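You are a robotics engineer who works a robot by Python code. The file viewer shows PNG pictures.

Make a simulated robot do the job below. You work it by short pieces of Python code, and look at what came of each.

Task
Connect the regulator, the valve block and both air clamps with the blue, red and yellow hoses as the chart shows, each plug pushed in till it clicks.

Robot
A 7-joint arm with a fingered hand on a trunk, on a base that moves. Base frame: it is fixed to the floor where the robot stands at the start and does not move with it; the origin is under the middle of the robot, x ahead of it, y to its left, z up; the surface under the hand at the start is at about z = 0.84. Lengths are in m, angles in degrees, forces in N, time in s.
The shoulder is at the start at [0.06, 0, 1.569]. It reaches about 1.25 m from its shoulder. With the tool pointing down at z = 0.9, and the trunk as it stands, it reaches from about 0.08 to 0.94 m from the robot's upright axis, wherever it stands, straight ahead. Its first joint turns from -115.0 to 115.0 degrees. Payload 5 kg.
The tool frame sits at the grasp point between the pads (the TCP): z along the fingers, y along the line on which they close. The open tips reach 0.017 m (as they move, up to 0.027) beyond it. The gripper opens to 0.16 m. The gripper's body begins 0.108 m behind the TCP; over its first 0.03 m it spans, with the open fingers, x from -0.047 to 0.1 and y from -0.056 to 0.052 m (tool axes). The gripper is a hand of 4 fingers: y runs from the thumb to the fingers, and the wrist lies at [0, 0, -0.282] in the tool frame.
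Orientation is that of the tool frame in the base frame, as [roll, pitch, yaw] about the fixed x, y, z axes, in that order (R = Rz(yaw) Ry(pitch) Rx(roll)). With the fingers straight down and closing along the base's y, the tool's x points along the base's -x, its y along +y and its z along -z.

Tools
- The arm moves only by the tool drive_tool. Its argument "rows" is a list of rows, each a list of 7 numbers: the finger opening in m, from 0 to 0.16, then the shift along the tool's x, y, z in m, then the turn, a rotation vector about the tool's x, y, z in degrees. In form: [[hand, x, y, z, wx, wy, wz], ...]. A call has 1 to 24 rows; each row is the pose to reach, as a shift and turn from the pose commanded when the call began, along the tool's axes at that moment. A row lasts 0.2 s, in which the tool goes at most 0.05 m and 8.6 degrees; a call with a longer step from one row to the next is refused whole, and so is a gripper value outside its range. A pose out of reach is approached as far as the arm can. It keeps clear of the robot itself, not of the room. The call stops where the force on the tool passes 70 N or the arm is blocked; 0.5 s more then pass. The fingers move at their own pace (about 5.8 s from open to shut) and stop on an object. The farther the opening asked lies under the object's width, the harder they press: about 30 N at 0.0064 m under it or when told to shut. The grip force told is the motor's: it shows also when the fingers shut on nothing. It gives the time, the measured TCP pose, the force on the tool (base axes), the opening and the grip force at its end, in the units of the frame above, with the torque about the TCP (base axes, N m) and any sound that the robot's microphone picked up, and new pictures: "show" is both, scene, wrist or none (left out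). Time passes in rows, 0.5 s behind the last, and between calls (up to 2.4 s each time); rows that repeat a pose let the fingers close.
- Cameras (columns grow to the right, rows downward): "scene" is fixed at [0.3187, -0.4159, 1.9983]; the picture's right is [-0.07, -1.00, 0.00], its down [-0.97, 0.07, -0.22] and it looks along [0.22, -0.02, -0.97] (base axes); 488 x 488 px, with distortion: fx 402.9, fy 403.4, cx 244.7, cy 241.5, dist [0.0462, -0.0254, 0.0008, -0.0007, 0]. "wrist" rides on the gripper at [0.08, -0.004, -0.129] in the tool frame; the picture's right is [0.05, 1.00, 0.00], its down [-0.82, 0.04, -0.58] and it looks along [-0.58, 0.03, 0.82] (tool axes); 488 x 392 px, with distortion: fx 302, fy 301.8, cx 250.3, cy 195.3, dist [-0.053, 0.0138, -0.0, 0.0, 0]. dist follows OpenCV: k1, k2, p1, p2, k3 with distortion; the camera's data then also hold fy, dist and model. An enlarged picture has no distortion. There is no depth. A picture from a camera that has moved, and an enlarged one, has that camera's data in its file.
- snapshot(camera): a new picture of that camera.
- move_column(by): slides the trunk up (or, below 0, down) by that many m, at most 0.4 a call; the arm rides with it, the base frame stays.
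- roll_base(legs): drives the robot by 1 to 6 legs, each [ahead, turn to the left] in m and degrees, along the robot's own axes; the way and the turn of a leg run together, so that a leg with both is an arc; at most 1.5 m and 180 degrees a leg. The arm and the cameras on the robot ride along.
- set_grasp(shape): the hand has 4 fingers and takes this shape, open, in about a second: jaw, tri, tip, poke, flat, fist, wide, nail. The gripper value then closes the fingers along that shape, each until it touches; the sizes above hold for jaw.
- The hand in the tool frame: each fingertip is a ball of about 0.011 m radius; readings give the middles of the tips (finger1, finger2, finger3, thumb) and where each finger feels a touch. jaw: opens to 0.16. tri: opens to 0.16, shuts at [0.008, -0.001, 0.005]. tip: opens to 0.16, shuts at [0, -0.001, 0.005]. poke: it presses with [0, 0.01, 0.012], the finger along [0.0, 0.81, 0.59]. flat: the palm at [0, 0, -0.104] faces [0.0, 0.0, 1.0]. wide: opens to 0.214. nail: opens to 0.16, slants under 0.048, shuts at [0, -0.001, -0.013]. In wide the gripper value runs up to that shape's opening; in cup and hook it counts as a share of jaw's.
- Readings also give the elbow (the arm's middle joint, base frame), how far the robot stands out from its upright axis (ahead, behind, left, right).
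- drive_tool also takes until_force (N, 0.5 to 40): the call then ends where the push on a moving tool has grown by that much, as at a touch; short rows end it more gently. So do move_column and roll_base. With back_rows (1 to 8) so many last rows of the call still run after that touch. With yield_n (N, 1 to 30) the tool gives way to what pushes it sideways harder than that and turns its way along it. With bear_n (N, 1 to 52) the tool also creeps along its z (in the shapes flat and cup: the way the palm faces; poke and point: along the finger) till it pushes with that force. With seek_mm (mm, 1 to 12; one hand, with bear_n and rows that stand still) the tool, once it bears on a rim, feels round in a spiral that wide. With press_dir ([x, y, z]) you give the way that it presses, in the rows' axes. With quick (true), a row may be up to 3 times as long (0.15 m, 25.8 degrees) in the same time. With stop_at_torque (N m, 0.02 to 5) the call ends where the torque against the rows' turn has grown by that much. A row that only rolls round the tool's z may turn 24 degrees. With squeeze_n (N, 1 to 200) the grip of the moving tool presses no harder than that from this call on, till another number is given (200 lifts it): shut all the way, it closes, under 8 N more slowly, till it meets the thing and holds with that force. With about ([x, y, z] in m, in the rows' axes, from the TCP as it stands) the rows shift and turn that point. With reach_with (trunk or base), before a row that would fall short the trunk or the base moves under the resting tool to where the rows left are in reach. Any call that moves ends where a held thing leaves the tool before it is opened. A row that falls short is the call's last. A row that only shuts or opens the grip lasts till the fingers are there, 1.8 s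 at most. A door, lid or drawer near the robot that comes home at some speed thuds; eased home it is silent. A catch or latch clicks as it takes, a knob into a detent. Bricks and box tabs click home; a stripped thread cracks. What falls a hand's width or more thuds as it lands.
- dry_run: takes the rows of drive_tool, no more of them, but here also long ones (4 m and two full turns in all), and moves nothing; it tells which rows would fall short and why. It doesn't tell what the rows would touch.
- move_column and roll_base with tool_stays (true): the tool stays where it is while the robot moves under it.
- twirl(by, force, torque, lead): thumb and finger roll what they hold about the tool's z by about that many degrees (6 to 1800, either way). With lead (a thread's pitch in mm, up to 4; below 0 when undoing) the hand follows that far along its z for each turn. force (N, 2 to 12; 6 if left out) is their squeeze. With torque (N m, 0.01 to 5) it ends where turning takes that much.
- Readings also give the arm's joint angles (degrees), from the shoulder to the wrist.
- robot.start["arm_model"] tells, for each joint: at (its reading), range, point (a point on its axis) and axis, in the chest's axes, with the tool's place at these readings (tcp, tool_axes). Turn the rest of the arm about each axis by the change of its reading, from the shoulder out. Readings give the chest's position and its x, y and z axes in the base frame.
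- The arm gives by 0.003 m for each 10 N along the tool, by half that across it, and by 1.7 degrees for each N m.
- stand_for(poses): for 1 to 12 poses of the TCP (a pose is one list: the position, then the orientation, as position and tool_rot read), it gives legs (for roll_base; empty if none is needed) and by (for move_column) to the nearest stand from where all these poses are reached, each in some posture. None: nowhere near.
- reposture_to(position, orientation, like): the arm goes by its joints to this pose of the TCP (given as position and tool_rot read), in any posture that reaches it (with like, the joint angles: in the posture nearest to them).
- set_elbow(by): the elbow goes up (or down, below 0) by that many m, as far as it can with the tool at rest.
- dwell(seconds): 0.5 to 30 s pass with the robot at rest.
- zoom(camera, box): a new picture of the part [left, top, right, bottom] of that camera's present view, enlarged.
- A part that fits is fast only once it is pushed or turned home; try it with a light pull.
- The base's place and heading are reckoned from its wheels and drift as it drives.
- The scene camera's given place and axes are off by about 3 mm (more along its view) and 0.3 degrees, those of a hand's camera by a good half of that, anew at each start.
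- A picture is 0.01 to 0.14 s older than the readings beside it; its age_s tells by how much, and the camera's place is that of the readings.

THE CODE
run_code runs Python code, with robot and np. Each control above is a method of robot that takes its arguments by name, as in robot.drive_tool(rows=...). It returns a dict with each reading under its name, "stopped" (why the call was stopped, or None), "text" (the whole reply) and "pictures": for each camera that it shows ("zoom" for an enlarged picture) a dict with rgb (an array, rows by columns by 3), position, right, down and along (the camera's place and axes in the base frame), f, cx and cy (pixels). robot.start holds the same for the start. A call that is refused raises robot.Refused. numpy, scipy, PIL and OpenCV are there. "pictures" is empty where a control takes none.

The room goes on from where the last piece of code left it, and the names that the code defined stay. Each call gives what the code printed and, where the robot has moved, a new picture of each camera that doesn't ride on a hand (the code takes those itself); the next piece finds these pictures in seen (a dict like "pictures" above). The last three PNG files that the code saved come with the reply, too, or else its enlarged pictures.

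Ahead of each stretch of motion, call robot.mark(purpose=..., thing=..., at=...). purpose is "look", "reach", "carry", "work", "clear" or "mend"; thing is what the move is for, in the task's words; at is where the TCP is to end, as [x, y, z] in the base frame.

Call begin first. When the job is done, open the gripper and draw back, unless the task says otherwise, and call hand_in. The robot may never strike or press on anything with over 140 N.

Request:
begin()

```text
The code runs in /workdir/runs/start0.
time_s: 0.0
position: [0.2723, -0.5096, 1.2009]
tool_rot: [-180.0, 0.0, 180.0]
wrist_force: [0.2, -0.3, 0.5]
ft_torque: [-0.02, 0.01, 0.0]
opening: 0.1602
grasp_force: 0.1
shape: jaw
fingertips: [[0.0301, 0.09, 0.008], [0.0003, 0.0901, 0.0064], [-0.0299, 0.0898, 0.0061], [-0.0002, -0.0921, 0.0036]]
joint angles: [85.3, 45.0, 21.5, 119.5, -41.6, 23.0, -120.5]
elbow: [0.1057, -0.3805, 1.893]
trunk travel left (down, up): [-0.924, 0.066]
robot x, y, heading: [0.0039, -0.0005, -0.1]
stands out: [0.34, 0.31, 0.35, 0.618]
chest position: [0.0007, -0.001, 1.5678]
chest axes: [[1.0, 0.0, 0.0], [0.0, 1.0, 0.0002], [0.0, -0.0002, 1.0]]
at 0 s; pictures: scene
```

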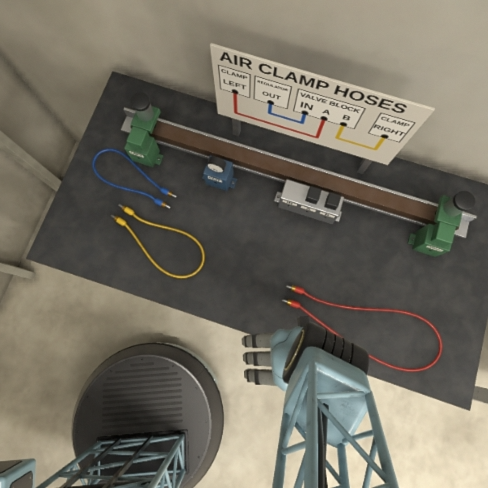

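```python
import json
print({k:(v if k not in('pictures',) else {c:{kk:vv for kk,vv in p.items() if kk!='rgb'} for c,p in v.items()}) for k,v in robot.start.items()})
from PIL import Image
def sv(p,n): Image.fromarray(p['rgb']).save(n)
z=robot.zoom(camera='scene',box=[200,30,440,270]); 
print({k:v for k,v in z['pictures']['zoom'].items() if k!='rgb'}, z['pictures']['zoom']['rgb'].shape)
sv(z['pictures']['zoom'],'a.png')
z=robot.zoom(camera='scene',box=[80,90,250,260]); sv(z['pictures']['zoom'],'b.png')
z=robot.snapshot(camera='wrist'); sv(z['pictures']['wrist'],'c.png')
```

```text
{'stopped': None, 'text': 'time_s: 0.0\nposition: [0.2723, -0.5096, 1.2009]\ntool_rot: [-180.0, 0.0, 180.0]\nwrist_force: [0.2, -0.3, 0.5]\nft_torque: [-0.02, 0.01, 0.0]\nopening: 0.1602\ngrasp_force: 0.1\nshape: jaw\nfingertips: [[0.0301, 0.09, 0.008], [0.0003, 0.0901, 0.0064], [-0.0299, 0.0898, 0.0061], [-0.0002, -0.0921, 0.0036]]\njoint angles: [85.3, 45.0, 21.5, 119.5, -41.6, 23.0, -120.5]\nelbow: [0.1057, -0.3805, 1.893]\ntrunk travel left (down, up): [-0.924, 0.066]\nrobot x, y, heading: [0.0039, -0.0005, -0.1]\nstands out: [0.34, 0.31, 0.35, 0.618]\nchest position: [0.0007, -0.001, 1.5678]\nchest axes: [[1.0, 0.0, 0.0], [0.0, 1.0, 0.0002], [0.0, -0.0002, 1.0]]', 'time_s': 0.0, 'position': [0.2723, -0.5096, 1.2009], 'tool_rot': [-180.0, 0.0, 180.0], 'wrist_force': [0.2, -0.3, 0.5], 'ft_torque': [-0.02, 0.01, 0.0], 'opening': 0.1602, 'grasp_force': 0.1, 'shape': 'jaw', 'fingertips': [[0.0301, 0.09, 0.008], [0.0003, 0.0901, 0.0064], [-0.0299, 0.0898, 0.0061], [-0.0002, -0.0921, 0.0036]], 'joint angles': [85.3, 45.0, 21.5, 119.5, -41.6, 23.0, -120.5], 'elbow': [0.1057, -0.3805, 1.893], 'trunk travel left (down, up)': [-0.924, 0.066], 'robot x, y, heading': [0.0039, -0.0005, -0.1], 'stands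 out': [0.34, 0.31, 0.35, 0.618], 'chest position': [0.0007, -0.001, 1.5678], 'chest axes': [[1.0, 0.0, 0.0], [0.0, 1.0, 0.0002], [0.0, -0.0002, 1.0]], 'pictures': {'scene': {'position': array([ 0.3187, -0.4159,  1.9983]), 'right': array([-0.0705, -0.9975,  0.    ]), 'down': array([-0.9725,  0.0687, -0.2227]), 'along': array([ 0.2221, -0.0157, -0.9749]), 'f': 402.9, 'cx': 244.7, 'cy': 241.5, 'fy': 403.4, 'dist': array([ 0.0462, -0.0254,  0.0008, -0.0007,  0.    ]), 'model': 'radial', 'age_s': 0.049}, 'wrist': {'position': array([ 0.1927, -0.5149,  1.3291]), 'right': array([-5.260e-02,  9.986e-01,  8.000e-04]), 'down': array([0.8159, 0.0426, 0.5766]), 'along': array([ 0.5758,  0.031 , -0.817 ]), 'f': 302.0, 'cx': 250.3, 'cy': 195.3, 'fy': 301.8, 'dist': array([-0.053 ,  0.0138, -0.    ,  0.    ,  0.    ]), 'model': 'radial', 'age_s': 0.043}}, 'arm_model': {'at': [85.34, 44.98, 21.5, 119.51, -41.63, 22.98, -120.5], 'range': [[-112.0, 112.0], [-18.0, 155.0], [-147.0, 147.0], [2.0, 147.0], [-164.0, 164.0], [-115.0, 115.0], [-172.0, 172.0]], 'point': [[0.06, 0.0003, -0.0999], [0.06, 0.0003, 0.0001], [0.0686, -0.1052, 0.106], [0.1067, -0.3784, 0.3249], [0.1673, -0.4474, 0.2017], [0.2727, -0.5095, -0.0868], [0.2727, -0.5095, -0.1568]], 'axis': [[0.0, -0.0002, -1.0], [0.9967, 0.0812, 0.0], [0.0574, -0.7044, 0.7075], [0.9063, 0.334, 0.259], [0.3362, -0.1982, -0.9207], [0.5072, 0.8618, -0.0003], [-0.0002, -0.0002, -1.0]], 'slides': [False, False, False, False, False, False, False], 'tcp': [0.2726, -0.5096, -0.3685], 'tool_axes': [[-1.0, -0.0004, 0.0002], [-0.0004, 1.0, -0.0002], [-0.0002, -0.0002, -1.0]]}}
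{'position': array([ 0.3187, -0.4159,  1.9983]), 'right': array([-0.0705, -0.9975,  0.    ]), 'down': array([-0.9725,  0.0687, -0.2227]), 'along': array([ 0.2221, -0.0157, -0.9749]), 'f': 825.1, 'cx': 91.2, 'cy': 429.0, 'age_s': 0.049} (488, 488, 3)
at 0 s; pictures: a.png, b.png, c.png
```

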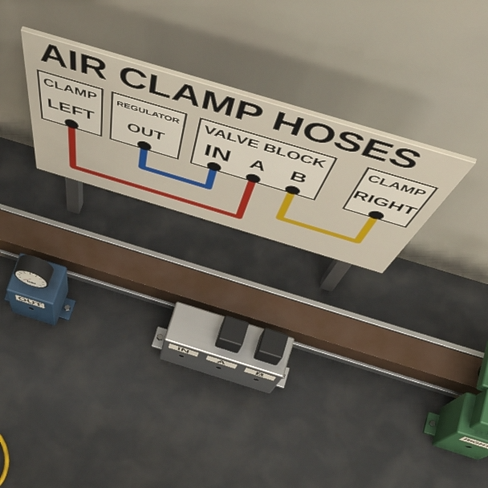

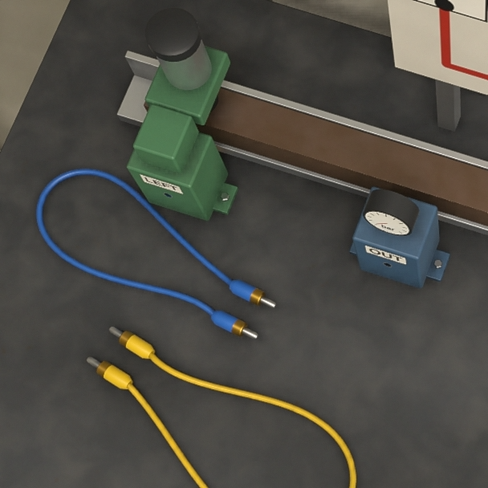

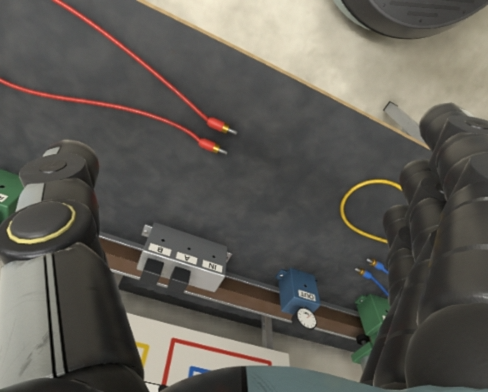

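```python
import cv2
Z={}
def zm(cam,cx,cy,h,name=None):
    w=h if cam=='scene' else h*488/392
    z=robot.zoom(camera=cam,box=[cx-w/2,cy-h/2,cx+w/2,cy+h/2])['pictures']['zoom']
    if name: Z[name]=z
    return z
def tile(names,fn,cols=2):
    ims=[Z[n]['rgb'] for n in names]
    H=max(i.shape[0] for i in ims);W=max(i.shape[1] for i in ims)
    rows=(len(ims)+cols-1)//cols
    o=np.zeros((rows*H,cols*W,3),np.uint8)
    for k,i in enumerate(ims):
        o[(k//cols)*H:(k//cols)*H+i.shape[0],(k%cols)*W:(k%cols)*W+i.shape[1]]=i
    Image.fromarray(o).save(fn)
zm('scene',143,145,70,'sL');zm('scene',218,175,60,'sO');zm('scene',310,203,80,'sV');zm('scene',436,235,70,'sR')
tile(['sL','sO','sV','sR'],'a.png')
zm('scene',165,198,50,'sb');zm('scene',124,214,50,'sy');zm('scene',297,297,50,'sr');zm('scene',370,320,190,'srr')
tile(['sb','sy','sr','srr'],'b.png')
zm('wrist',186,260,80,'wV');zm('wrist',300,295,66,'wO');zm('wrist',372,290,80,'wL');zm('wrist',215,137,66,'wr')
tile(['wV','wO','wL','wr'],'c.png')
```

```text
at 0 s; pictures: a.png, b.png, c.png
```

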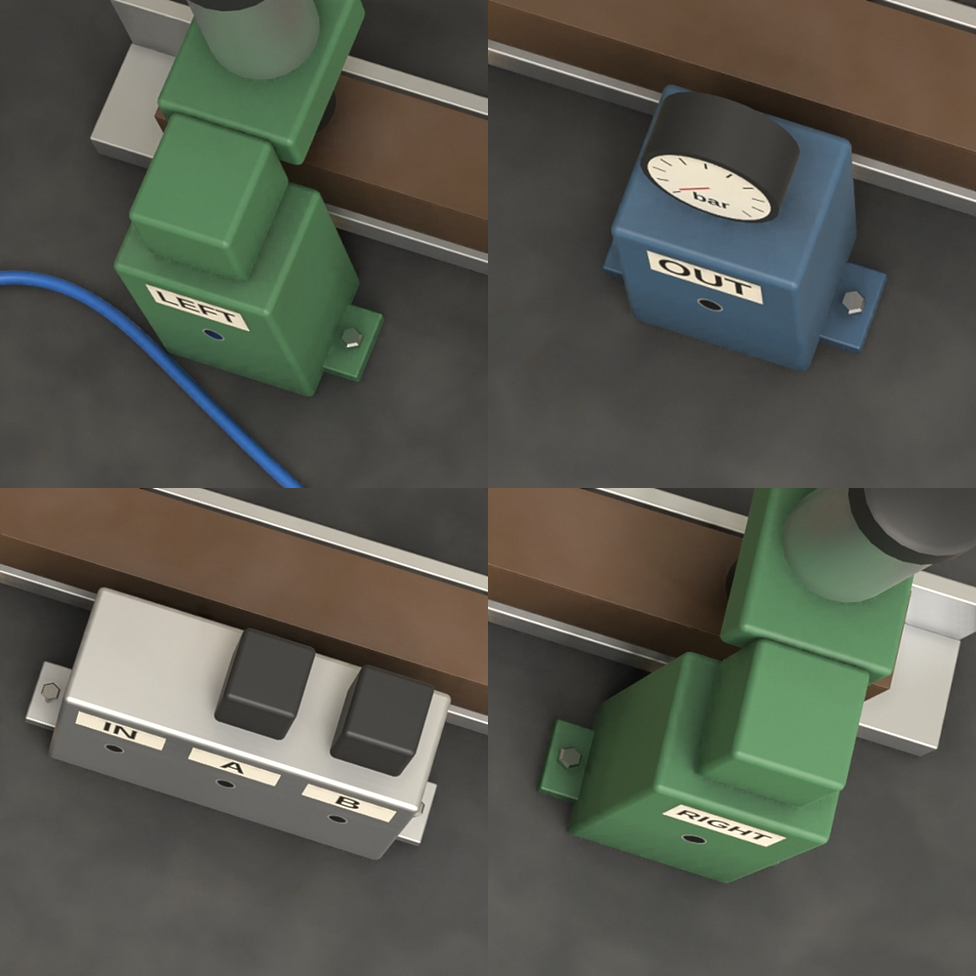

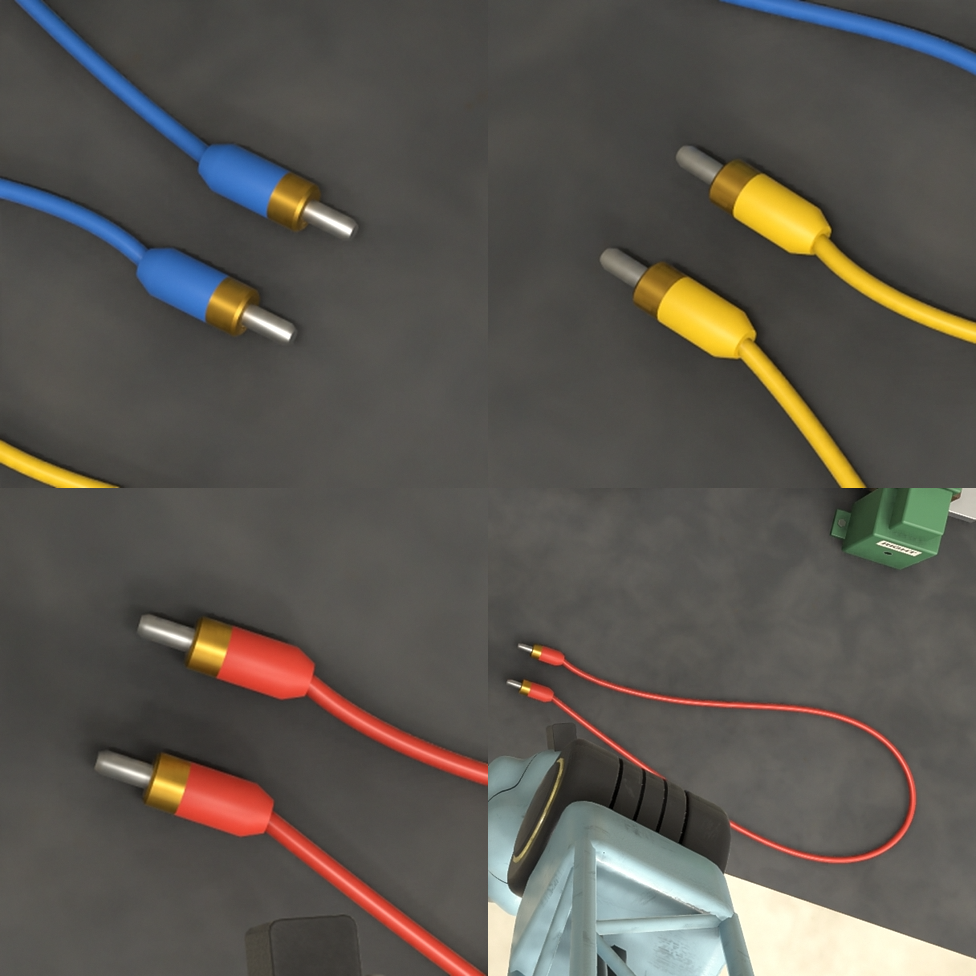

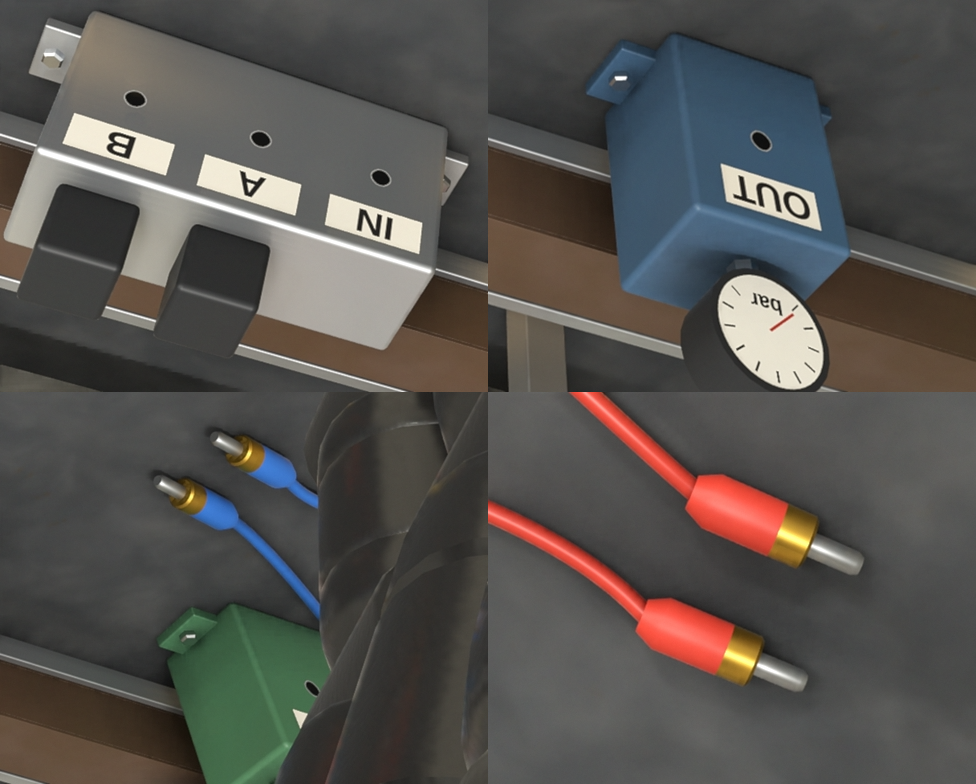

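```python
from scipy.spatial.transform import Rotation as Rot
np.set_printoptions(precision=4,suppress=True,linewidth=160)
def ray(p,u,v):
    if 'dist' in p and p.get('dist') is not None:
        K=np.array([[p['f'],0,p['cx']],[0,p.get('fy',p['f']),p['cy']],[0,0,1]])
        x,y=cv2.undistortPoints(np.array([[[u,v]]],float),K,np.array(p['dist']))[0,0]
    else:
        x=(u-p['cx'])/p['f'];y=(v-p['cy'])/p['f']
    d=np.array(p['right'])*x+np.array(p['down'])*y+np.array(p['along'])
    return np.array(p['position'],float),d/np.linalg.norm(d)
def tri(*rs):
    A=np.zeros((3,3));b=np.zeros(3)
    for o,d in rs:
        M=np.eye(3)-np.outer(d,d);A+=M;b+=M@o
    X=np.linalg.solve(A,b)
    return X,np.array([np.linalg.norm(np.cross(X-o,d)) for o,d in rs])
def onz(r,z):
    o,d=r;return o+d*(z-o[2])/d[2]
def proj(p,X):
    d=np.array(X)-p['position'];x=d@p['right']/(d@p['along']);y=d@p['down']/(d@p['along'])
    if p.get('dist') is not None:
        k=p['dist'];r2=x*x+y*y;s=1+k[0]*r2+k[1]*r2*r2
        x,y=x*s+2*k[2]*x*y+k[3]*(r2+2*x*x),y*s+k[2]*(r2+2*y*y)+2*k[3]*x*y
    return np.array([p['cx']+p['f']*x,p['cy']+p.get('fy',p['f'])*y])
for n,a,b in [('IN',('sV',115,748-488),('wV',381,177.5)),('A',('sV',225,783.5-488),('wV',260.5,139)),('B',('sV',337,819-488),('wV',135,98.5)),
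 ('OUT',('sO',710-488,304.5),('wO',761.5-488,140.5)),('L',('sL',213,334.5),('wL',312,689-392)),
 ('r1tip',('sr',139,626-488),('wr',806-488,682-392)),('r2tip',('sr',96,762-488),('wr',862-488,565-392)),
 ('r1back',('sr',311,686-488),('wr',642-488,613-392)),('r2back',('sr',270,818-488),('wr',692-488,491-392)),
 ('b1tip',('sb',356,229),('wL',156,481-392)),('b2tip',('sb',296,334),('wL',213,438-392)),
 ('Vtl',('sV',66,699-488),('wV',433,270)),('Vtr',('sV',416,810-488),('wV',39,150)),('Vbl',('sV',51,755-488),('wV',446,127)),('Vbr',('sV',379,859-488),('wV',91,11)),
 ]:
    print(n,*tri(ray(Z[a[0]],*a[1:]),ray(Z[b[0]],*b[1:])))
```

```text
IN [ 0.6695 -0.5676  0.8839] [0.001 0.001]
A [ 0.6484 -0.6183  0.8838] [0.0005 0.0005]
B [ 0.6275 -0.6692  0.8836] [0.0003 0.0003]
OUT [ 0.7544 -0.3592  0.8853] [0.0014 0.0014]
L [ 0.8453 -0.1377  0.8867] [0.0016 0.0016]
r1tip [ 0.4425 -0.543   0.8462] [0.0007 0.0007]
r2tip [ 0.404  -0.527   0.8455] [0.0006 0.0006]
r1back [ 0.4215 -0.5913  0.8477] [0.0005 0.0005]
r2back [ 0.3846 -0.576   0.8439] [0.0006 0.0006]
b1tip [ 0.7322 -0.239   0.8485] [0.0017 0.0017]
b2tip [ 0.6993 -0.2196  0.8493] [0.0018 0.0018]
Vtl [ 0.6821 -0.542   0.9233] [0.001 0.001]
Vtr [ 0.6181 -0.6963  0.9238] [0.0004 0.0004]
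Vbl [ 0.6822 -0.5419  0.8389] [0.0011 0.0011]
Vbr [ 0.6179 -0.6974  0.84  ] [0.0002 0.0002]
at 0 s; pictures: none, as the robot has not moved
```

```python
S0=robot.start['pictures']['scene'];W0=robot.start['pictures']['wrist']
yaw0=np.radians(-22.5);n=np.array([np.cos(yaw0),np.sin(yaw0),0]);t=np.array([-n[1],n[0],0]);up=np.array([0,0,1.])
def nt(X): return np.array([X@n,X@t,X[2]])
def onn(r,nn):
    o,d=r;return o+d*(nn-o@n)/(d@n)
for nm,a in [('IN',('sV',115,748-488)),('A',('sV',225,783.5-488)),('B',('sV',337,819-488)),('OUT',('sO',710-488,304.5)),('L',('sL',213,334.5)),('R',('sR',693.5-488,839.5-488))]:
    X=onz(ray(Z[a[0]],*a[1:]),0.885);print(nm,X,nt(X))
print('edge',[nt(onz(ray(S0,*p),0.84)) for p in [(28,260),(470,408),(113,72)]])
# clamp R
for nm,p in [('bl',(569,832)),('br',(728,883))]: print(nm,nt(onz(ray(Z['sR'],p[0]-488,p[1]-488),0.84)))
for nm,p,nn in [('tl',(655,788),0.835),('tr',(828,842),0.835)]: print(nm,nt(onn(ray(Z['sR'],p[0]-488,p[1]-488),nn)))
for nm,p in [('blk bl',(698,775)),('blk br',(805,808))]: print(nm,nt(onz(ray(Z['sR'],p[0]-488,p[1]-488),0.94)))
for nm,p,nn in [('blk tl',(733,755),0.843),('blk tr',(843,789),0.843)]: print(nm,nt(onn(ray(Z['sR'],p[0]-488,p[1]-488),nn)))
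for nm,p,nn in [('reg tl',(612,232),0.835),('reg tr',(802,288),0.835)]: print(nm,nt(onn(ray(Z['sO'],p[0]-488,p[1]),nn)))
print('gauge centre',nt(tri(ray(Z['sO'],709-488,188),ray(Z['wO'],771-488,331))[0]))
for nm,c,a,b in [('b1','sb',(356,229),(203,156)),('b2','sb',(296,334),(140,259)),('y1','sy',(679-488,152),(823-488,244)),('y2','sy',(603-488,255),(747-488,348)),('r1','sr',(139,626-488),(311,686-488)),('r2','sr',(96,762-488),(270,818-488))]:
    A=onz(ray(Z[c],*a),0.848);B=onz(ray(Z[c],*b),0.848);d=A-B
    print(nm,A,B,np.linalg.norm(d),np.degrees(np.arctan2(d[1],d[0])),nt(A),nt(B))
zm('wrist',70,220,180,'w1');zm('wrist',400,190,180,'w2');zm('scene',290,360,120,'s3');zm('scene',140,400,170,'s4')
tile(['w1','w2','s3','s4'],'a.png')
# top view
def topview(p,fn,z=0.845,n0=0.35,n1=1.05,t0=0.45,t1=-0.95,res=0.0014):
    ns=np.arange(n1,n0,-res);ts=np.arange(t0,t1,-res)
    N,T=np.meshgrid(ns,ts,indexing='ij')
    X=N[...,None]*n+T[...,None]*t+z*up
    uv=proj(p,X)
    im=cv2.remap(p['rgb'],uv[0].astype(np.float32),uv[1].astype(np.float32),cv2.INTER_CUBIC).copy()
    for a in np.arange(np.ceil(n0*10)/10,n1,0.1):
        r=int((n1-a)/res);cv2.line(im,(0,r),(12,r),(255,255,255),1);cv2.putText(im,'%.1f'%a,(14,r+4),0,0.4,(255,255,255))
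    for a in np.arange(np.ceil(t1*10)/10,t0,0.1):
        c=int((t0-a)/res);cv2.line(im,(c,0),(c,12),(255,0,255),1);cv2.putText(im,'%.1f'%a,(c-12,24),0,0.4,(255,0,255))
    Image.fromarray(im).save(fn)
topview(S0,'b.png')
```

```text
IN [ 0.6692 -0.5685  0.885 ] [ 0.8358 -0.2691  0.885 ]
A [ 0.6481 -0.6186  0.885 ] [ 0.8355 -0.3235  0.885 ]
B [ 0.627  -0.6693  0.885 ] [ 0.8354 -0.3784  0.885 ]
OUT [ 0.7551 -0.3605  0.885 ] [ 0.8356 -0.0441  0.885 ]
L [ 0.847  -0.1387  0.885 ] [0.8356 0.196  0.885 ]
R [ 0.5103 -0.9502  0.885 ] [ 0.8351 -0.6826  0.885 ]
edge [array([0.4551, 0.3969, 0.84  ]), array([ 0.4647, -0.8899,  0.84  ]), array([1.1016, 0.4014, 0.84  ])]
bl [ 0.8372 -0.6495  0.84  ]
br [ 0.8369 -0.7172  0.84  ]
tl [ 0.835  -0.6471  0.9297]
tr [ 0.835  -0.7148  0.9303]
blk bl [ 0.8416 -0.6579  0.94  ]
blk br [ 0.8418 -0.6996  0.94  ]
blk tl [ 0.843  -0.6582  0.9679]
blk tr [ 0.843  -0.6997  0.9685]
reg tl [ 0.835  -0.0115  0.9287]
reg tr [ 0.835  -0.0815  0.9325]
gauge centre [ 0.8483 -0.0437  0.9602]
b1 [ 0.7332 -0.2403  0.848 ] [ 0.7603 -0.194   0.848 ] 0.053662991458920006 -120.28172264400212 [0.7694 0.0585 0.848 ] [0.7767 0.1117 0.848 ]
b2 [ 0.7008 -0.2209  0.848 ] [ 0.7282 -0.1739  0.848 ] 0.05446945014008066 -120.27449487639575 [0.732 0.064 0.848] [0.7393 0.118  0.848 ]
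y1 [ 0.7197 -0.068   0.848 ] [ 0.6873 -0.1116  0.848 ] 0.0542594705768231 53.35379652150682 [0.6909 0.2125 0.848 ] [0.6777 0.1599 0.848 ]
y2 [ 0.6885 -0.045   0.848 ] [ 0.6562 -0.0884  0.848 ] 0.054118053067442495 53.30728116487227 [0.6533 0.2219 0.848 ] [0.64   0.1694 0.848 ]
r1 [ 0.4424 -0.5434  0.848 ] [ 0.4214 -0.5918  0.848 ] 0.05267878140930285 66.57304709476999 [ 0.6167 -0.3328  0.848 ] [ 0.6158 -0.3855  0.848 ]
r2 [ 0.404  -0.5273  0.848 ] [ 0.3844 -0.576   0.848 ] 0.05249375217900195 68.12606568790906 [ 0.575  -0.3326  0.848 ] [ 0.5756 -0.3851  0.848 ]
Traceback (most recent call last):
  File "code4", line 20, in <module>
    zm('wrist',70,220,180,'w1');zm('wrist',400,190,180,'w2');zm('scene',290,360,120,'s3');zm('scene',140,400,170,'s4')
    ~~^^^^^^^^^^^^^^^^^^^^^^^^^
  File "code2", line 6, in zm
    z=robot.zoom(camera=cam,box=[cx-w/2,cy-h/2,cx+w/2,cy+h/2])['pictures']['zoom']
      ~~~~~~~~~~^^^^^^^^^^^^^^^^^^^^^^^^^^^^^^^^^^^^^^^^^^^^^^
Refused: -42.04081632653062 is not a number from 0 to 488
at 0 s; pictures: none, as the robot has not moved
```

```python
def zm(cam,cx,cy,h,name=None):
    w=h if cam=='scene' else h*488/392
    Hh=488 if cam=='scene' else 392
    cx=min(max(cx,w/2),488-w/2);cy=min(max(cy,h/2),Hh-h/2)
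    z=robot.zoom(camera=cam,box=[max(0,float(cx-w/2)),max(0,float(cy-h/2)),min(488,float(cx+w/2)),min(Hh,float(cy+h/2))])['pictures']['zoom']
    if name: Z[name]=z
    return z
zm('wrist',70,220,180,'w1');zm('wrist',400,190,180,'w2');zm('scene',290,360,120,'s3');zm('scene',140,400,170,'s4')
tile(['w1','w2','s3','s4'],'a.png')
def topview(p,fn,z=0.845,n0=0.35,n1=1.05,t0=0.45,t1=-0.95,res=0.0014):
    ns=np.arange(n1,n0,-res);ts=np.arange(t0,t1,-res)
    N,T=np.meshgrid(ns,ts,indexing='ij')
    X=N[...,None]*n+T[...,None]*t+z*up
    uv=proj(p,X)
    im=cv2.remap(p['rgb'],uv[0].astype(np.float32),uv[1].astype(np.float32),cv2.INTER_CUBIC).copy()
    for a in np.arange(np.ceil(n0*10)/10,n1,0.1):
        r=int((n1-a)/res);cv2.line(im,(0,r),(12,r),(255,255,255),1);cv2.putText(im,'%.1f'%a,(14,r+4),0,0.4,(255,255,255))
    for a in np.arange(np.ceil(t1*10)/10,t0,0.1):
        c=int((t0-a)/res);cv2.line(im,(c,0),(c,12),(255,0,255),1);cv2.putText(im,'%.1f'%a,(c-12,24),0,0.4,(255,0,255))
    Image.fromarray(im).save(fn)
topview(S0,'b.png')
```

```text
at 0 s; pictures: a.png, b.png
```

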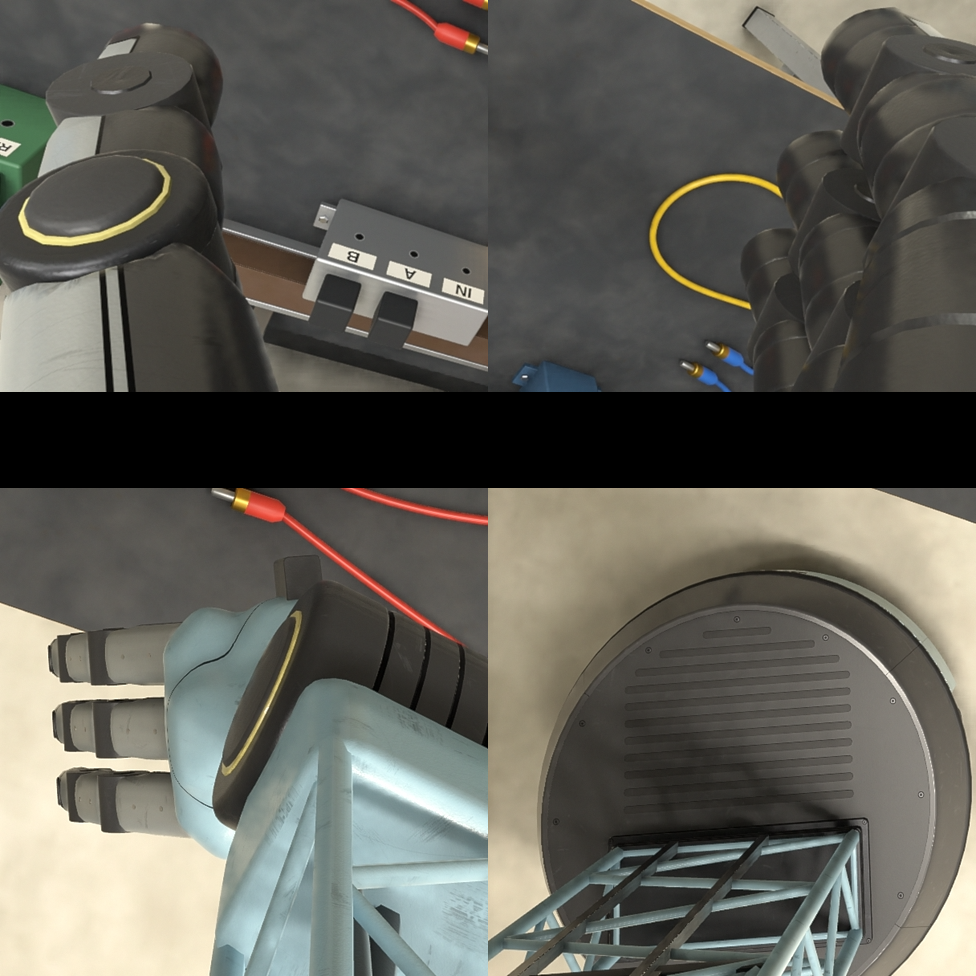

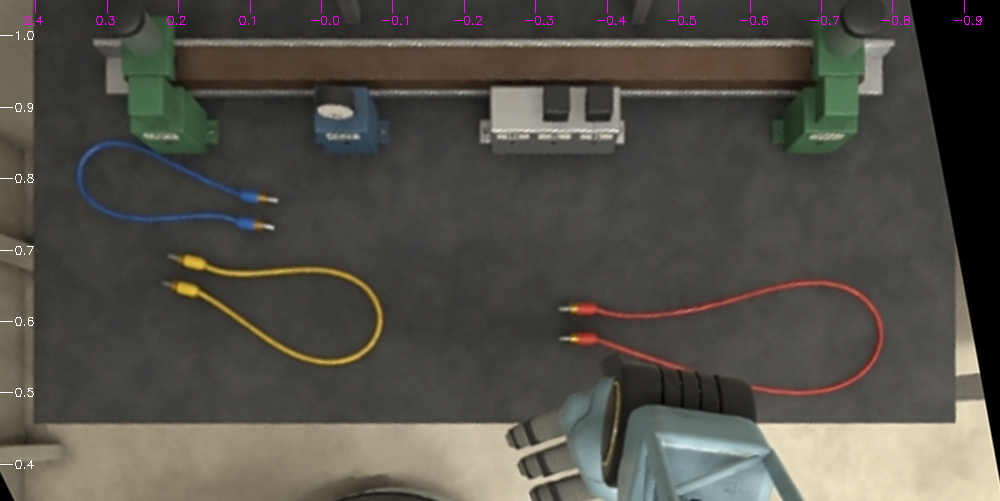

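```python
from scipy.optimize import least_squares
AM=robot.start['arm_model']
qa=np.array(AM['at']);PT=np.array(AM['point']);AX=np.array(AM['axis']);AX/=np.linalg.norm(AX,axis=1)[:,None];RG=np.array(AM['range'])
def fk(q):
    R=np.eye(3);p=np.zeros(3);pts=[]
    for i in range(7):
        pts.append(R@PT[i]+p)
        Ri=Rot.from_rotvec(AX[i]*np.radians(q[i]-qa[i])).as_matrix()
        p=R@(PT[i]-Ri@PT[i])+p;R=R@Ri
    return R@np.array(AM['tcp'])+p,R@np.array(AM['tool_axes']).T,pts
def Rz(a): return Rot.from_euler('z',a,degrees=True).as_matrix()
def Rh(yaw,tilt): # forward (-x tool) heading yaw; fingers lean forward by tilt
    return Rz(yaw)@Rot.from_euler('y',-tilt,degrees=True).as_matrix()@np.diag([-1,1,-1.])
print(Rh(0,20))
def ik(P,R,base=(0,0,0),cz=1.568,q0=qa,w=0.0005):
    B=Rz(base[2]);c=np.array([base[0],base[1],cz]);Pl=B.T@(P-c);Rl=B.T@R
    def f(q):
        p,r,_=fk(q);return np.r_[(p-Pl)*10,Rot.from_matrix(r@Rl.T).as_rotvec()*3,w*(q[2]-20)]
    s=least_squares(f,np.clip(q0,RG[:,0]+1,RG[:,1]-1),bounds=(RG[:,0],RG[:,1]))
    return s.x.round(0),round(float(np.linalg.norm(s.fun[:6])),3)
def W(nn,tt,z): return n*nn+t*tt+up*z
PORT={'L':W(.8356,.196,.885),'OUT':W(.8356,-.0441,.885),'IN':W(.8356,-.2691,.885),'A':W(.8355,-.3235,.885),'B':W(.8354,-.3784,.885),'R':W(.8351,-.6826,.885)}
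poses={'y1':(W(.682,.177,.85),53),'y2':(W(.68,-.1,.85),75),'b1':(W(.774,.095,.85),-120),'b2':(W(.737,.1,.85),-120),'r1':(W(.616,-.369,.85),67),'r2':(W(.575,-.369,.85),68)}
for k,v in PORT.items(): poses[k]=(v-0.02*n,-22.5)
for base,cz in [((0,0,0),1.568),((0.095,-0.05,-55),1.568),((0.095,-0.05,-55),1.42)]:
    print(base,cz)
    for k,(P,y) in poses.items(): print(' ',k,*ik(P,Rh(y,20),base,cz))
def eul(R): return Rot.from_matrix(R).as_euler('xyz',degrees=True)
print(robot.stand_for(poses=[[*map(float,P),*map(float,eul(Rh(y,20)))] for P,y in poses.values()])['text'])
```

```text
[[-0.9397  0.      0.342 ]
 [ 0.      1.      0.    ]
 [-0.342   0.     -0.9397]]
(0, 0, 0) 1.568
  y1 [  32.   88.   19.   87. -164.   -4.  -11.] 0.0
  y2 [  81.  113.   64.   76.  -86.   56. -172.] 0.006
  b1 [ 21.  95.  20.  60. -60.  48.  58.] 0.0
  b2 [ 21.  92.  20.  67. -64.  45.  65.] 0.0
  r1 [  98.  109.   61.   75.  -90.   55. -172.] 0.615
  r2 [ 101.  107.   57.   80.  -90.   53. -172.] 0.593
  L [  22.   87.   20.   77.   75.  -20. -170.] 0.0
  OUT [  40.   85.   16.   81.   62.  -11. -172.] 0.0
  IN [ 59.  89.  20.  70. -55.   9. -75.] 0.0
  A [ 62.  90.  20.  65. -35.  12. -98.] 0.0
  B [  64.   92.   20.   58.  -22.   16. -114.] 0.0
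  R [  71.  110.   20.   10.   -3.   39. -145.] 0.743
(0.095, -0.05, -55) 1.568
  y1 [ -24.   89.   23.  100. -164.   11.   -9.] 0.0
  y2 [   8.   91.   27.   94.  -52.   17. -172.] 0.0
  b1 [ -39.   90.   20.   76.  112.  -43. -103.] 0.0
  b2 [-39.  89.  20.  82. 108. -42. -96.] 0.0
  r1 [  51.  107.   54.   89.  -90.   51. -172.] 0.262
  r2 [  53.  104.   49.   93.  -90.   48. -172.] 0.263
  L [ -39.   84.   20.   90.   56.  -26. -142.] 0.0
  OUT [ -14.   84.   20.   97.   35.  -24. -144.] 0.0
  IN [   6.   84.   20.   91.   35.  -13. -164.] 0.0
  A [   9.   85.   19.   87.   39.   -9. -172.] 0.0
  B [  10.   85.   15.   83.   39.   -3. -172.] 0.0
  R [  22.  102.   20.   31.   -4.   36. -148.] 0.0
(0.095, -0.05, -55) 1.42
  y1 [ -25.   71.   23.  114. -164.    8.   -2.] 0.0
  y2 [  10.   74.   30.  108.  -46.   19. -172.] 0.0
  b1 [ -38.   74.   20.   91.  118.  -44. -104.] 0.0
  b2 [-39.  73.  20.  96. 115. -42. -98.] 0.0
  r1 [  59.  106.   69.   99.  -90.   69. -172.] 0.069
  r2 [  63.  103.   65.  104.  -90.   66. -172.] 0.098
  L [ -39.   68.   20.  103.   67.  -24. -147.] 0.0
  OUT [ -15.   66.   20.  110.   43.  -21. -146.] 0.0
  IN [   6.   68.   20.  103.   47.  -10. -171.] 0.0
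  A [   7.   67.   16.  100.   46.   -5. -172.] 0.0
  B [ 14.  69.  20.  96. -85.   6. -48.] 0.0
  R [  25.   83.   20.   54.   -6.   32. -143.] 0.0
legs: [[0.0, -56.3], [0.2704, 0.0], [0.0, 56.3]]
by: -0.1
at 0 s; pictures: scene
```

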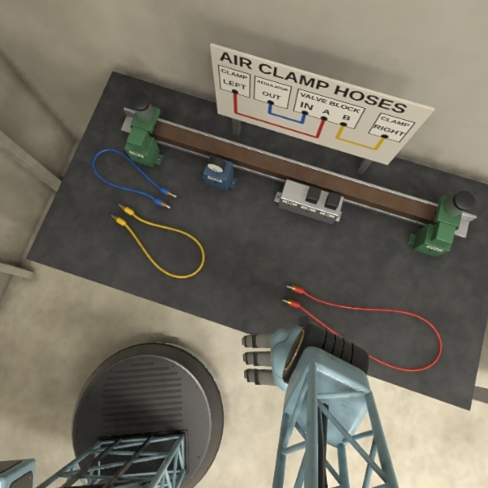

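```python
robot.mark(purpose='reach',thing='yellow hose plug',at=[0.698,-0.097,0.856])
r=robot.set_grasp(shape='tip');print(r['text'])
Z['w']=robot.snapshot(camera='wrist')['pictures']['wrist'];zm('scene',280,360,140,'s3');tile(['w','s3'],'a.png')
```

```text
time_s: 0.9
position: [0.2723, -0.5096, 1.201]
tool_rot: [-180.0, 0.0, 180.0]
wrist_force: [0.1, 0.0, 0.0]
ft_torque: [0.02, 0.01, -0.01]
opening: 0.1602
grasp_force: 0.0
shape: tip
fingertips: [[0.0301, 0.1251, -0.0134], [0.0003, 0.0901, 0.0064], [-0.0298, 0.123, -0.0137], [-0.0002, -0.0929, 0.0035]]
joint angles: [85.4, 45.0, 21.5, 119.5, -41.6, 23.0, -120.5]
elbow: [0.1057, -0.3805, 1.893]
trunk travel left (down, up): [-0.924, 0.066]
robot x, y, heading: [0.0039, -0.0005, -0.1]
stands out: [0.34, 0.31, 0.35, 0.619]
chest position: [0.0007, -0.001, 1.5678]
chest axes: [[1.0, 0.0, 0.0], [0.0, 1.0, 0.0002], [0.0, -0.0002, 1.0]]
at 1 s; pictures: scene, a.png
```

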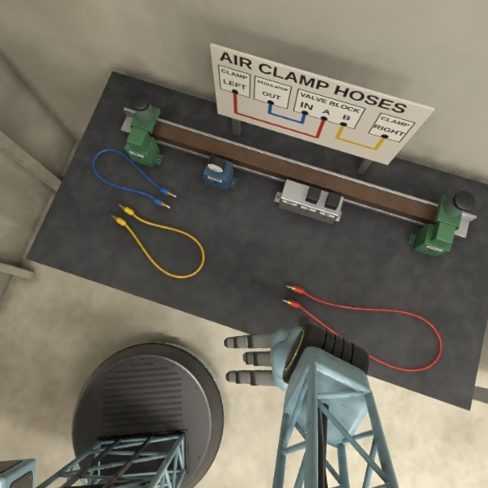

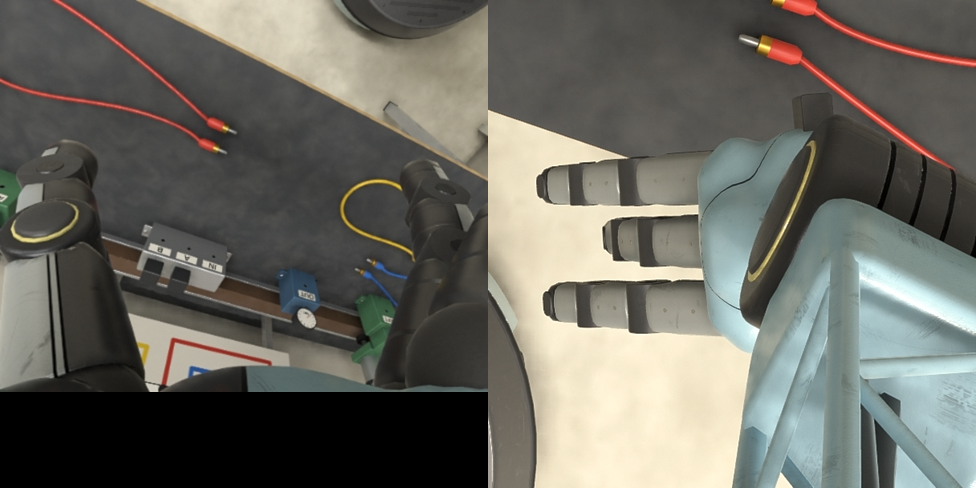

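```python
for nm,a,b in [('solA top front L',('sV',218,708-488),('wV',269,276)),('solA top front R',('sV',295,731-488),('wV',183,253)),('solB top front R',('sV',412,762-488),('wV',38,223)),]:
    X,e=tri(ray(Z[a[0]],*a[1:]),ray(Z[b[0]],*b[1:]));print(nm,nt(X),e)
zm('scene',322,197,44,'s5');zm('scene',178,155,60,'s6');tile(['s5','s6'],'a.png')
def ikm(P,R,base,cz,j3,q0):
    B=Rz(base[2]);c=np.array([base[0],base[1],cz]);Pl=B.T@(P-c);Rl=B.T@R
    def f(q):
        p,r,_=fk(q);return np.r_[(p-Pl)*10,Rot.from_matrix(r@Rl.T).as_rotvec()*3,0.01*(q[2]-j3)]
    s=least_squares(f,q0)
    q=s.x.copy()
    if q[5]<0: q[4]+=180;q[5]*=-1;q[6]+=180
    q[4]=(q[4]+180)%360-180;q[6]=(q[6]+270)%360-270
    return q.round(0),round(float(np.linalg.norm(s.fun[:6])),3)
for bn,bt,cz in [(0.1,-0.05,1.42),(0.1,-0.22,1.45),(0.1,-0.22,1.25),(0.05,-0.3,1.3)]:
    b=W(bn,bt,0);base=(b[0],b[1],-40);print(bn,bt,cz)
    for k,(P,y) in poses.items():
        print('  %-4s'%k,*[ikm(P,Rh(y,tl),base,cz,j3,np.array([0,80,20,80,-40,30,-100.]))[0] for tl,j3 in [(0,25),(0,50),(15,50)]])
```

```text
solA top front L [ 0.8485 -0.306   0.9418] [0.0014 0.0014]
solA top front R [ 0.8487 -0.3417  0.9429] [0.0015 0.0015]
solB top front R [ 0.8503 -0.3965  0.947 ] [0.0001 0.0001]
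0.1 -0.05 1.42
  y1   [-21.  71.  25. 106. -78.  24. -76.] [ -1.  86.  50. 106. -98.  50. -74.] [   8.   88.   50.  111. -111.   38.  -71.]
  y2   [   9.   70.   25.  114.  -94.   23. -111.] [  31.   87.   50.  114. -105.   52. -118.] [  37.   87.   50.  111.  -89.   41. -138.]
  b1   [-13.  72.  25.  97. -64.  27.  72.] [  5.  86.  50.  97. -91.  50.  81.] [ -3.  87.  50.  92. -90.  65.  84.]
  b2   [-13.  71.  25. 103. -72.  25.  82.] [  6.  86.  50. 103. -95.  50.  87.] [ -2.  87.  50.  97. -92.  65.  89.]
  r1   [  38.   70.   25.  110.  -87.   23. -140.] [  59.   86.   50.  110. -102.   51. -143.] [  62.   87.   50.  104.  -78.   45. -167.]
  r2   [  41.   70.   25.  115.  -96.   24. -133.] [  64.   87.   50.  115. -106.   53. -143.] [  67.   87.   50.  108.  -82.   46. -167.]
  L    [-22.  72.  25.  88. -49.  32. -33.] [ -7.  83.  50.  88. -79.  51. -20.] [  -5.   83.   50.   98. -107.   49.    5.]
  OUT  [ -1.  69.  25.  96. -56.  28. -44.] [ 16.  82.  50.  96. -85.  50. -33.] [  21.   82.   50.  107. -114.   45.   -9.]
  IN   [ 18.  70.  25.  91. -52.  31. -69.] [ 34.  83.  50.  91. -81.  50. -56.] [  40.   83.   50.  102. -106.   39.  -37.]
  A    [ 21.  71.  25.  88. -49.  32. -76.] [ 37.  83.  50.  88. -79.  51. -62.] [  43.   83.   50.   99. -102.   38.  -45.]
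  B    [ 25.  73.  25.  84. -46.  34. -83.] [ 39.  84.  50.  84. -77.  51. -69.] [ 46.  83.  50.  95. -97.  37. -55.]
  R    [  34.   89.   25.   38.  -30.   57. -123.] [  40.   94.   50.   38.  -59.   63. -115.] [  50.   90.   50.   56.  -58.   44. -113.]
0.1 -0.22 1.45
  y1   [-37.  77.  25.  90. -60.  28. -82.] [-21.  89.  50.  90. -89.  50. -73.] [ -12.   90.   50.   98. -106.   37.  -63.]
  y2   [-10.  74.  25. 109. -93.  24. -95.] [  12.   90.   50.  109. -106.   53. -102.] [  20.   92.   50.  109.  -99.   39. -115.]
  b1   [-28.  78.  25.  84. -55.  30.  74.] [-13.  90.  50.  84. -85.  50.  85.] [-21.  92.  50.  75. -82.  66.  84.]
  b2   [-29.  77.  25.  90. -60.  28.  82.] [ -13.   89.   50.   90.  -89.   50. -268.] [-21.  91.  50.  80. -84.  65.  89.]
  r1   [  23.   74.   25.  117. -110.   26. -101.] [  48.   93.   50.  117. -114.   57. -119.] [  54.   93.   50.  114.  -98.   45. -138.]
  r2   [  26.   74.   25.  122. -120.   28.  -94.] [  53.   95.   50.  122. -119.   60. -119.] [  59.   95.   50.  118. -103.   47. -138.]
  L    [-37.  80.  25.  70. -41.  39. -32.] [-24.  89.  50.  70. -73.  53. -20.] [-23.  88.  50.  81. -99.  51.   5.]
  OUT  [-16.  74.  25.  90. -55.  30. -34.] [  0.  86.  50.  90. -84.  50. -22.] [   3.   86.   50.  100. -113.   49.    3.]
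  IN   [  4.  72.  25.  94. -59.  28. -47.] [ 21.  85.  50.  94. -87.  50. -37.] [  26.   86.   50.  105. -116.   45.  -15.]
  A    [  9.  73.  25.  93. -58.  28. -53.] [ 26.  85.  50.  93. -87.  50. -42.] [  31.   86.   50.  104. -115.   43.  -21.]
  B    [ 13.  73.  25.  92. -57.  29. -60.] [ 30.  86.  50.  92. -86.  50. -48.] [  36.   86.   50.  102. -113.   42.  -28.]
  R    [  31.   80.   25.   68.  -40.   40. -100.] [ 43.  89.  50.  68. -72.  54. -88.] [ 50.  88.  50.  80. -83.  36. -80.]
0.1 -0.22 1.25
  y1   [-37.  55.  25. 101. -40.  33. -96.] [-21.  67.  50. 101. -69.  49. -78.] [-14.  66.  50. 109. -82.  32. -70.]
  y2   [ -11.   49.   25.  120.  -56.   23. -124.] [   9.   62.   50.  120.  -80.   43. -108.] [  17.   63.   50.  121.  -70.   30. -124.]
  b1   [-28.  57.  25.  95. -38.  36.  64.] [-12.  68.  50.  95. -66.  51.  81.] [-19.  72.  50.  87. -67.  69.  82.]
  b2   [-29.  56.  25. 100. -40.  33.  69.] [-13.  67.  50. 100. -68.  49.  86.] [-20.  70.  50.  92. -67.  67.  87.]
  r1   [  21.   47.   25.  129.  -70.   19. -131.] [  42.   60.   50.  129.  -87.   42. -122.] [  49.   62.   50.  125.  -67.   33. -148.]
  r2   [  23.   46.   25.  134.  -82.   18. -121.] [  45.   60.   50.  134.  -92.   41. -119.] [  53.   62.   50.  130.  -72.   32. -145.]
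  L    [-36.  61.  25.  80. -31.  46. -37.] [-23.  70.  50.  80. -58.  58. -22.] [-22.  67.  50.  91. -81.  51.  -1.]
  OUT  [-16.  53.  25.  99. -35.  36. -47.] [  0.  64.  50.  99. -63.  50. -29.] [  2.  61.  50. 110. -90.  43.  -4.]
  IN   [  4.  51.  25. 103. -37.  34. -64.] [ 21.  62.  50. 103. -65.  49. -45.] [ 24.  60.  50. 114. -91.  37. -21.]
  A    [  9.  52.  25. 102. -36.  34. -69.] [ 25.  63.  50. 102. -64.  49. -50.] [ 30.  60.  50. 114. -90.  36. -28.]
  B    [ 13.  52.  25. 101. -36.  35. -74.] [ 30.  63.  50. 101. -64.  50. -56.] [ 34.  61.  50. 112. -87.  35. -36.]
  R    [  32.   61.   25.   79.  -31.   47. -104.] [ 45.  71.  50.  79. -58.  58. -90.] [ 51.  68.  50.  90. -63.  39. -86.]
0.05 -0.3 1.3
  y1   [-42.  66.  25.  83. -38.  39. -99.] [-28.  76.  50.  83. -67.  54. -84.] [-21.  75.  50.  93. -77.  36. -77.]
  y2   [ -18.   58.   25.  108.  -53.   27. -123.] [  -0.   71.   50.  108.  -80.   47. -108.] [   7.   72.   50.  109.  -72.   34. -121.]
  b1   [-34.  68.  25.  78. -36.  42.  62.] [-21.  78.  50.  78. -65.  55.  77.] [-29.  81.  50.  66. -67.  73.  76.]
  b2   [-35.  66.  25.  84. -38.  39.  67.] [-21.  76.  50.  83. -68.  54.  82.] [-28.  80.  50.  73. -67.  71.  81.]
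  r1   [  10.   54.   25.  123.  -75.   21. -118.] [  31.   69.   50.  123.  -91.   46. -113.] [  39.   70.   50.  120.  -77.   34. -133.]
  r2   [  12.   54.   25.  128.  -87.   20. -107.] [  34.   69.   50.  128.  -97.   46. -109.] [  42.   70.   50.  126.  -83.   34. -129.]
  L    [-42.  74.  25.  57. -30.  55. -40.] [-33.  81.  50.  57. -58.  64. -29.] [-31.  77.  50.  72. -79.  55.  -9.]
  OUT  [-23.  63.  25.  84. -35.  41. -45.] [ -9.  73.  50.  84. -64.  54. -29.] [ -7.  71.  50.  96. -89.  47.  -6.]
  IN   [ -4.  60.  25.  93. -38.  36. -58.] [ 12.  70.  50.  93. -67.  51. -41.] [ 15.  68.  50. 105. -94.  41. -18.]
  A    [  1.  59.  25.  94. -38.  36. -62.] [ 16.  70.  50.  94. -68.  51. -45.] [ 20.  68.  50. 105. -93.  40. -22.]
  B    [  5.  60.  25.  93. -38.  36. -67.] [ 20.  70.  50.  93. -67.  51. -50.] [ 25.  68.  50. 105. -92.  39. -28.]
  R    [ 25.  66.  25.  77. -33.  45. -96.] [ 37.  75.  50.  77. -62.  57. -82.] [ 44.  73.  50.  89. -72.  38. -73.]
at 1 s; pictures: a.png
```

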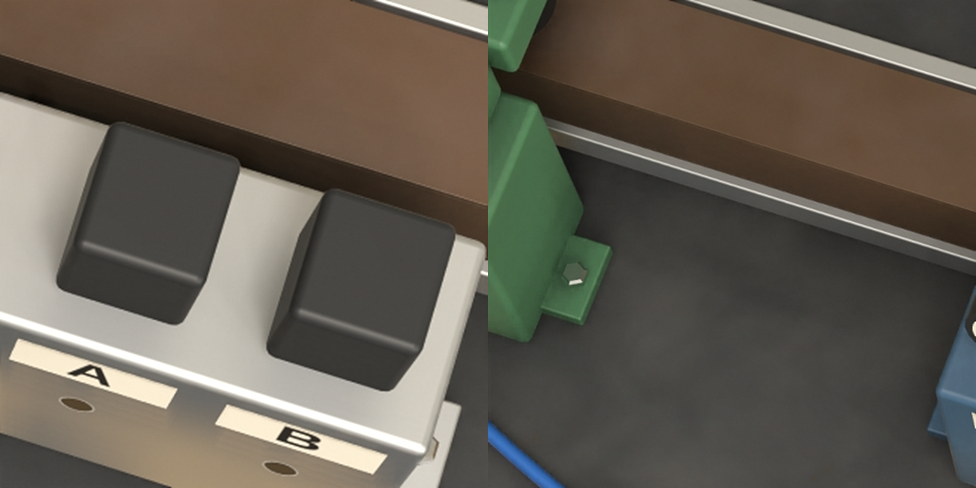

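```python
from scipy.spatial.transform import Slerp
from scipy.interpolate import PchipInterpolator, CubicSpline
last=r
def cur():
    return np.array(last['position'],float),Rot.from_euler('xyz',last['tool_rot'],degrees=True).as_matrix()
def torows(ps,base=None):
    P0,R0=base or cur();rows=[]
    for P,R,o in ps:
        rows.append([float(o),*map(float,R0.T@(P-P0)),*map(float,np.degrees(Rot.from_matrix(R0.T@R).as_rotvec()))])
    return rows
def path(way,o,vmax=0.042,wmax=7.5,nmin=2,ease=0.25):
    P0,R0=cur();Ps=np.array([P0]+[w[0] for w in way]);Rs=Rot.from_matrix(np.array([R0]+[w[1] for w in way]))
    d=[max(np.linalg.norm(Ps[i+1]-Ps[i])/vmax,np.degrees((Rs[i+1]*Rs[i].inv()).magnitude())/wmax,1e-3) for i in range(len(way))]
    s=np.r_[0,np.cumsum(d)]
    fp=PchipInterpolator(s,np.array([nt(p) for p in Ps]));fr=Slerp(s,Rs)
    ss=np.linspace(0,s[-1],600);pp=fp(ss);rr=fr(ss)
    c=np.r_[0,np.cumsum(np.maximum(np.linalg.norm(np.diff(pp,axis=0),axis=1)/vmax,np.degrees((rr[1:]*rr[:-1].inv()).magnitude())/wmax)+1e-9)]
    N=max(nmin,int(np.ceil(c[-1]/(1-ease))))
    u=np.linspace(0,1,1001);v=np.minimum(1,np.minimum(u,1-u)/ease);U=np.cumsum(v);U/=U[-1]
    sk=np.clip(np.interp(np.interp(np.arange(1,N+1)/N,u,U)*c[-1],c,ss),0,s[-1])
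    return [(W(*fp(x)),fr(x).as_matrix(),o) for x in sk]
def rep(r):
    P,R=cur()
    print('stopped:',r['stopped'],'| t',r['time_s'],'nt',nt(P),'rot',r['tool_rot'],'F(nt)',nt(np.array(r['wrist_force'])).round(1),'T',r['ft_torque'],'open',r['opening'],'grip',r['grasp_force'])
    for l in r['text'].split('\n'):
        if l.split(':')[0] not in ('time_s','position','tool_rot','wrist_force','ft_torque','opening','grasp_force','shape','trunk travel left (down, up)','stands out','chest position','chest axes','robot x, y, heading'): print('   ',l)
def drive(ps,base=None,**kw):
    global last
    last=robot.drive_tool(rows=torows(ps,base),**kw);rep(last);return last
def rows_(rows,**kw):
    global last
    last=robot.drive_tool(rows=[[float(x) for x in r] for r in rows],**kw);rep(last);return last
def go(way,o,dry=True,pk={},**kw):
    ps=path(way,o,**pk);print(len(ps),'rows')
    if dry:
        k=int(np.ceil(len(ps)/24));d=robot.dry_run(rows=torows(ps[::-1][::k][::-1]));print('dry:',d['text'])
        if dry=='only': return d
    for i in range(0,len(ps),24):
        r=drive(ps[i:i+24],**kw)
        if r['stopped']: break
    return r
def wsnap(name='w'):
    Z[name]=robot.snapshot(camera='wrist')['pictures']['wrist'];return Z[name]
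def zat(cam,X,h,name):
    p=Z['w'] if cam=='wrist' else S0
    u,v=proj(p,X);return zm(cam,u,v,h,name)
def hd(y): return np.array([np.cos(np.radians(y)),np.sin(np.radians(y)),0])
G=np.array([0.7197,-0.068,0.852])-0.039*hd(53.35)
Rg=Rh(53.35,12)
d=go([(G-Rg[:,2]*0.055,Rg)],0.025,dry='only');print({k:v for k,v in d.items() if k!='pictures'})
```

```text
21 rows
dry: every row is in reach
fingertips at the last pose, as now bent (base frame): [[0.571, -0.06, 0.912], [0.618, -0.054, 0.898], [0.606, -0.013, 0.924], [0.765, -0.163, 0.901]]
{'stopped': None, 'text': 'every row is in reach\nfingertips at the last pose, as now bent (base frame): [[0.571, -0.06, 0.912], [0.618, -0.054, 0.898], [0.606, -0.013, 0.924], [0.765, -0.163, 0.901]]', 'every row is in reach': '', 'fingertips at the last pose, as now bent (base frame)': [[0.571, -0.06, 0.912], [0.618, -0.054, 0.898], [0.606, -0.013, 0.924], [0.765, -0.163, 0.901]]}
at 1 s; pictures: scene
```

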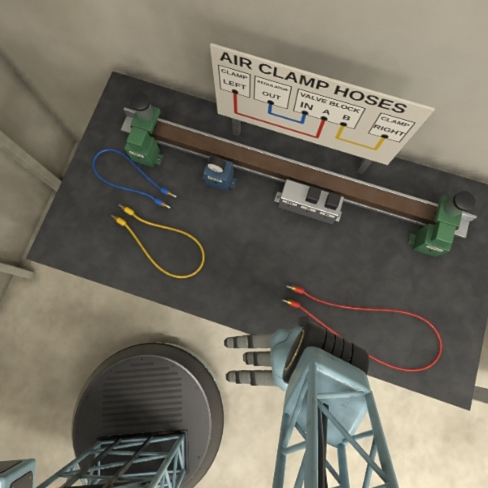

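```python
go([(G-Rg[:,2]*0.055,Rg)],0.025,dry=False,pk=dict(vmax=0.037))
print(last['text'])
wsnap();zat('wrist',G,100,'w1');tile(['w','w1'],'a.png')
```

```text
24 rows
stopped: None | t 6.2 nt [0.68   0.1639 0.9048] rot [-180.0, 11.8, -126.4] F(nt) [0.6 0.4 0.6] T [-0.02, 0.02, -0.01] open 0.0244 grip 0.0
    fingertips: [[0.0301, 0.1224, -0.0114], [-0.0001, 0.0235, 0.0065], [-0.0304, 0.1224, -0.012], [-0.0008, -0.0254, 0.0042]]
    joint angles: [30.8, 81.2, 19.9, 92.2, -55.9, 9.7, -116.2]
    elbow: [0.4944, -0.2434, 1.608]
    joints allow a turn about the tool's z of: [360.0, -70.0]
time_s: 6.2
position: [0.691, -0.1088, 0.9048]
tool_rot: [-180.0, 11.8, -126.4]
wrist_force: [0.7, 0.1, 0.6]
ft_torque: [-0.02, 0.02, -0.01]
opening: 0.0244
grasp_force: 0.0
shape: tip
fingertips: [[0.0301, 0.1224, -0.0114], [-0.0001, 0.0235, 0.0065], [-0.0304, 0.1224, -0.012], [-0.0008, -0.0254, 0.0042]]
joint angles: [30.8, 81.2, 19.9, 92.2, -55.9, 9.7, -116.2]
elbow: [0.4944, -0.2434, 1.608]
joints allow a turn about the tool's z of: [360.0, -70.0]
trunk travel left (down, up): [-0.924, 0.066]
robot x, y, heading: [0.0039, -0.0005, -0.1]
stands out: [0.758, 0.31, 0.35, 0.35]
chest position: [0.0003, 0.0004, 1.5699]
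chest axes: [[1.0, 0.0001, -0.0001], [-0.0001, 1.0, 0.0001], [0.0001, -0.0001, 1.0]]
at 6 s; pictures: scene, a.png
```

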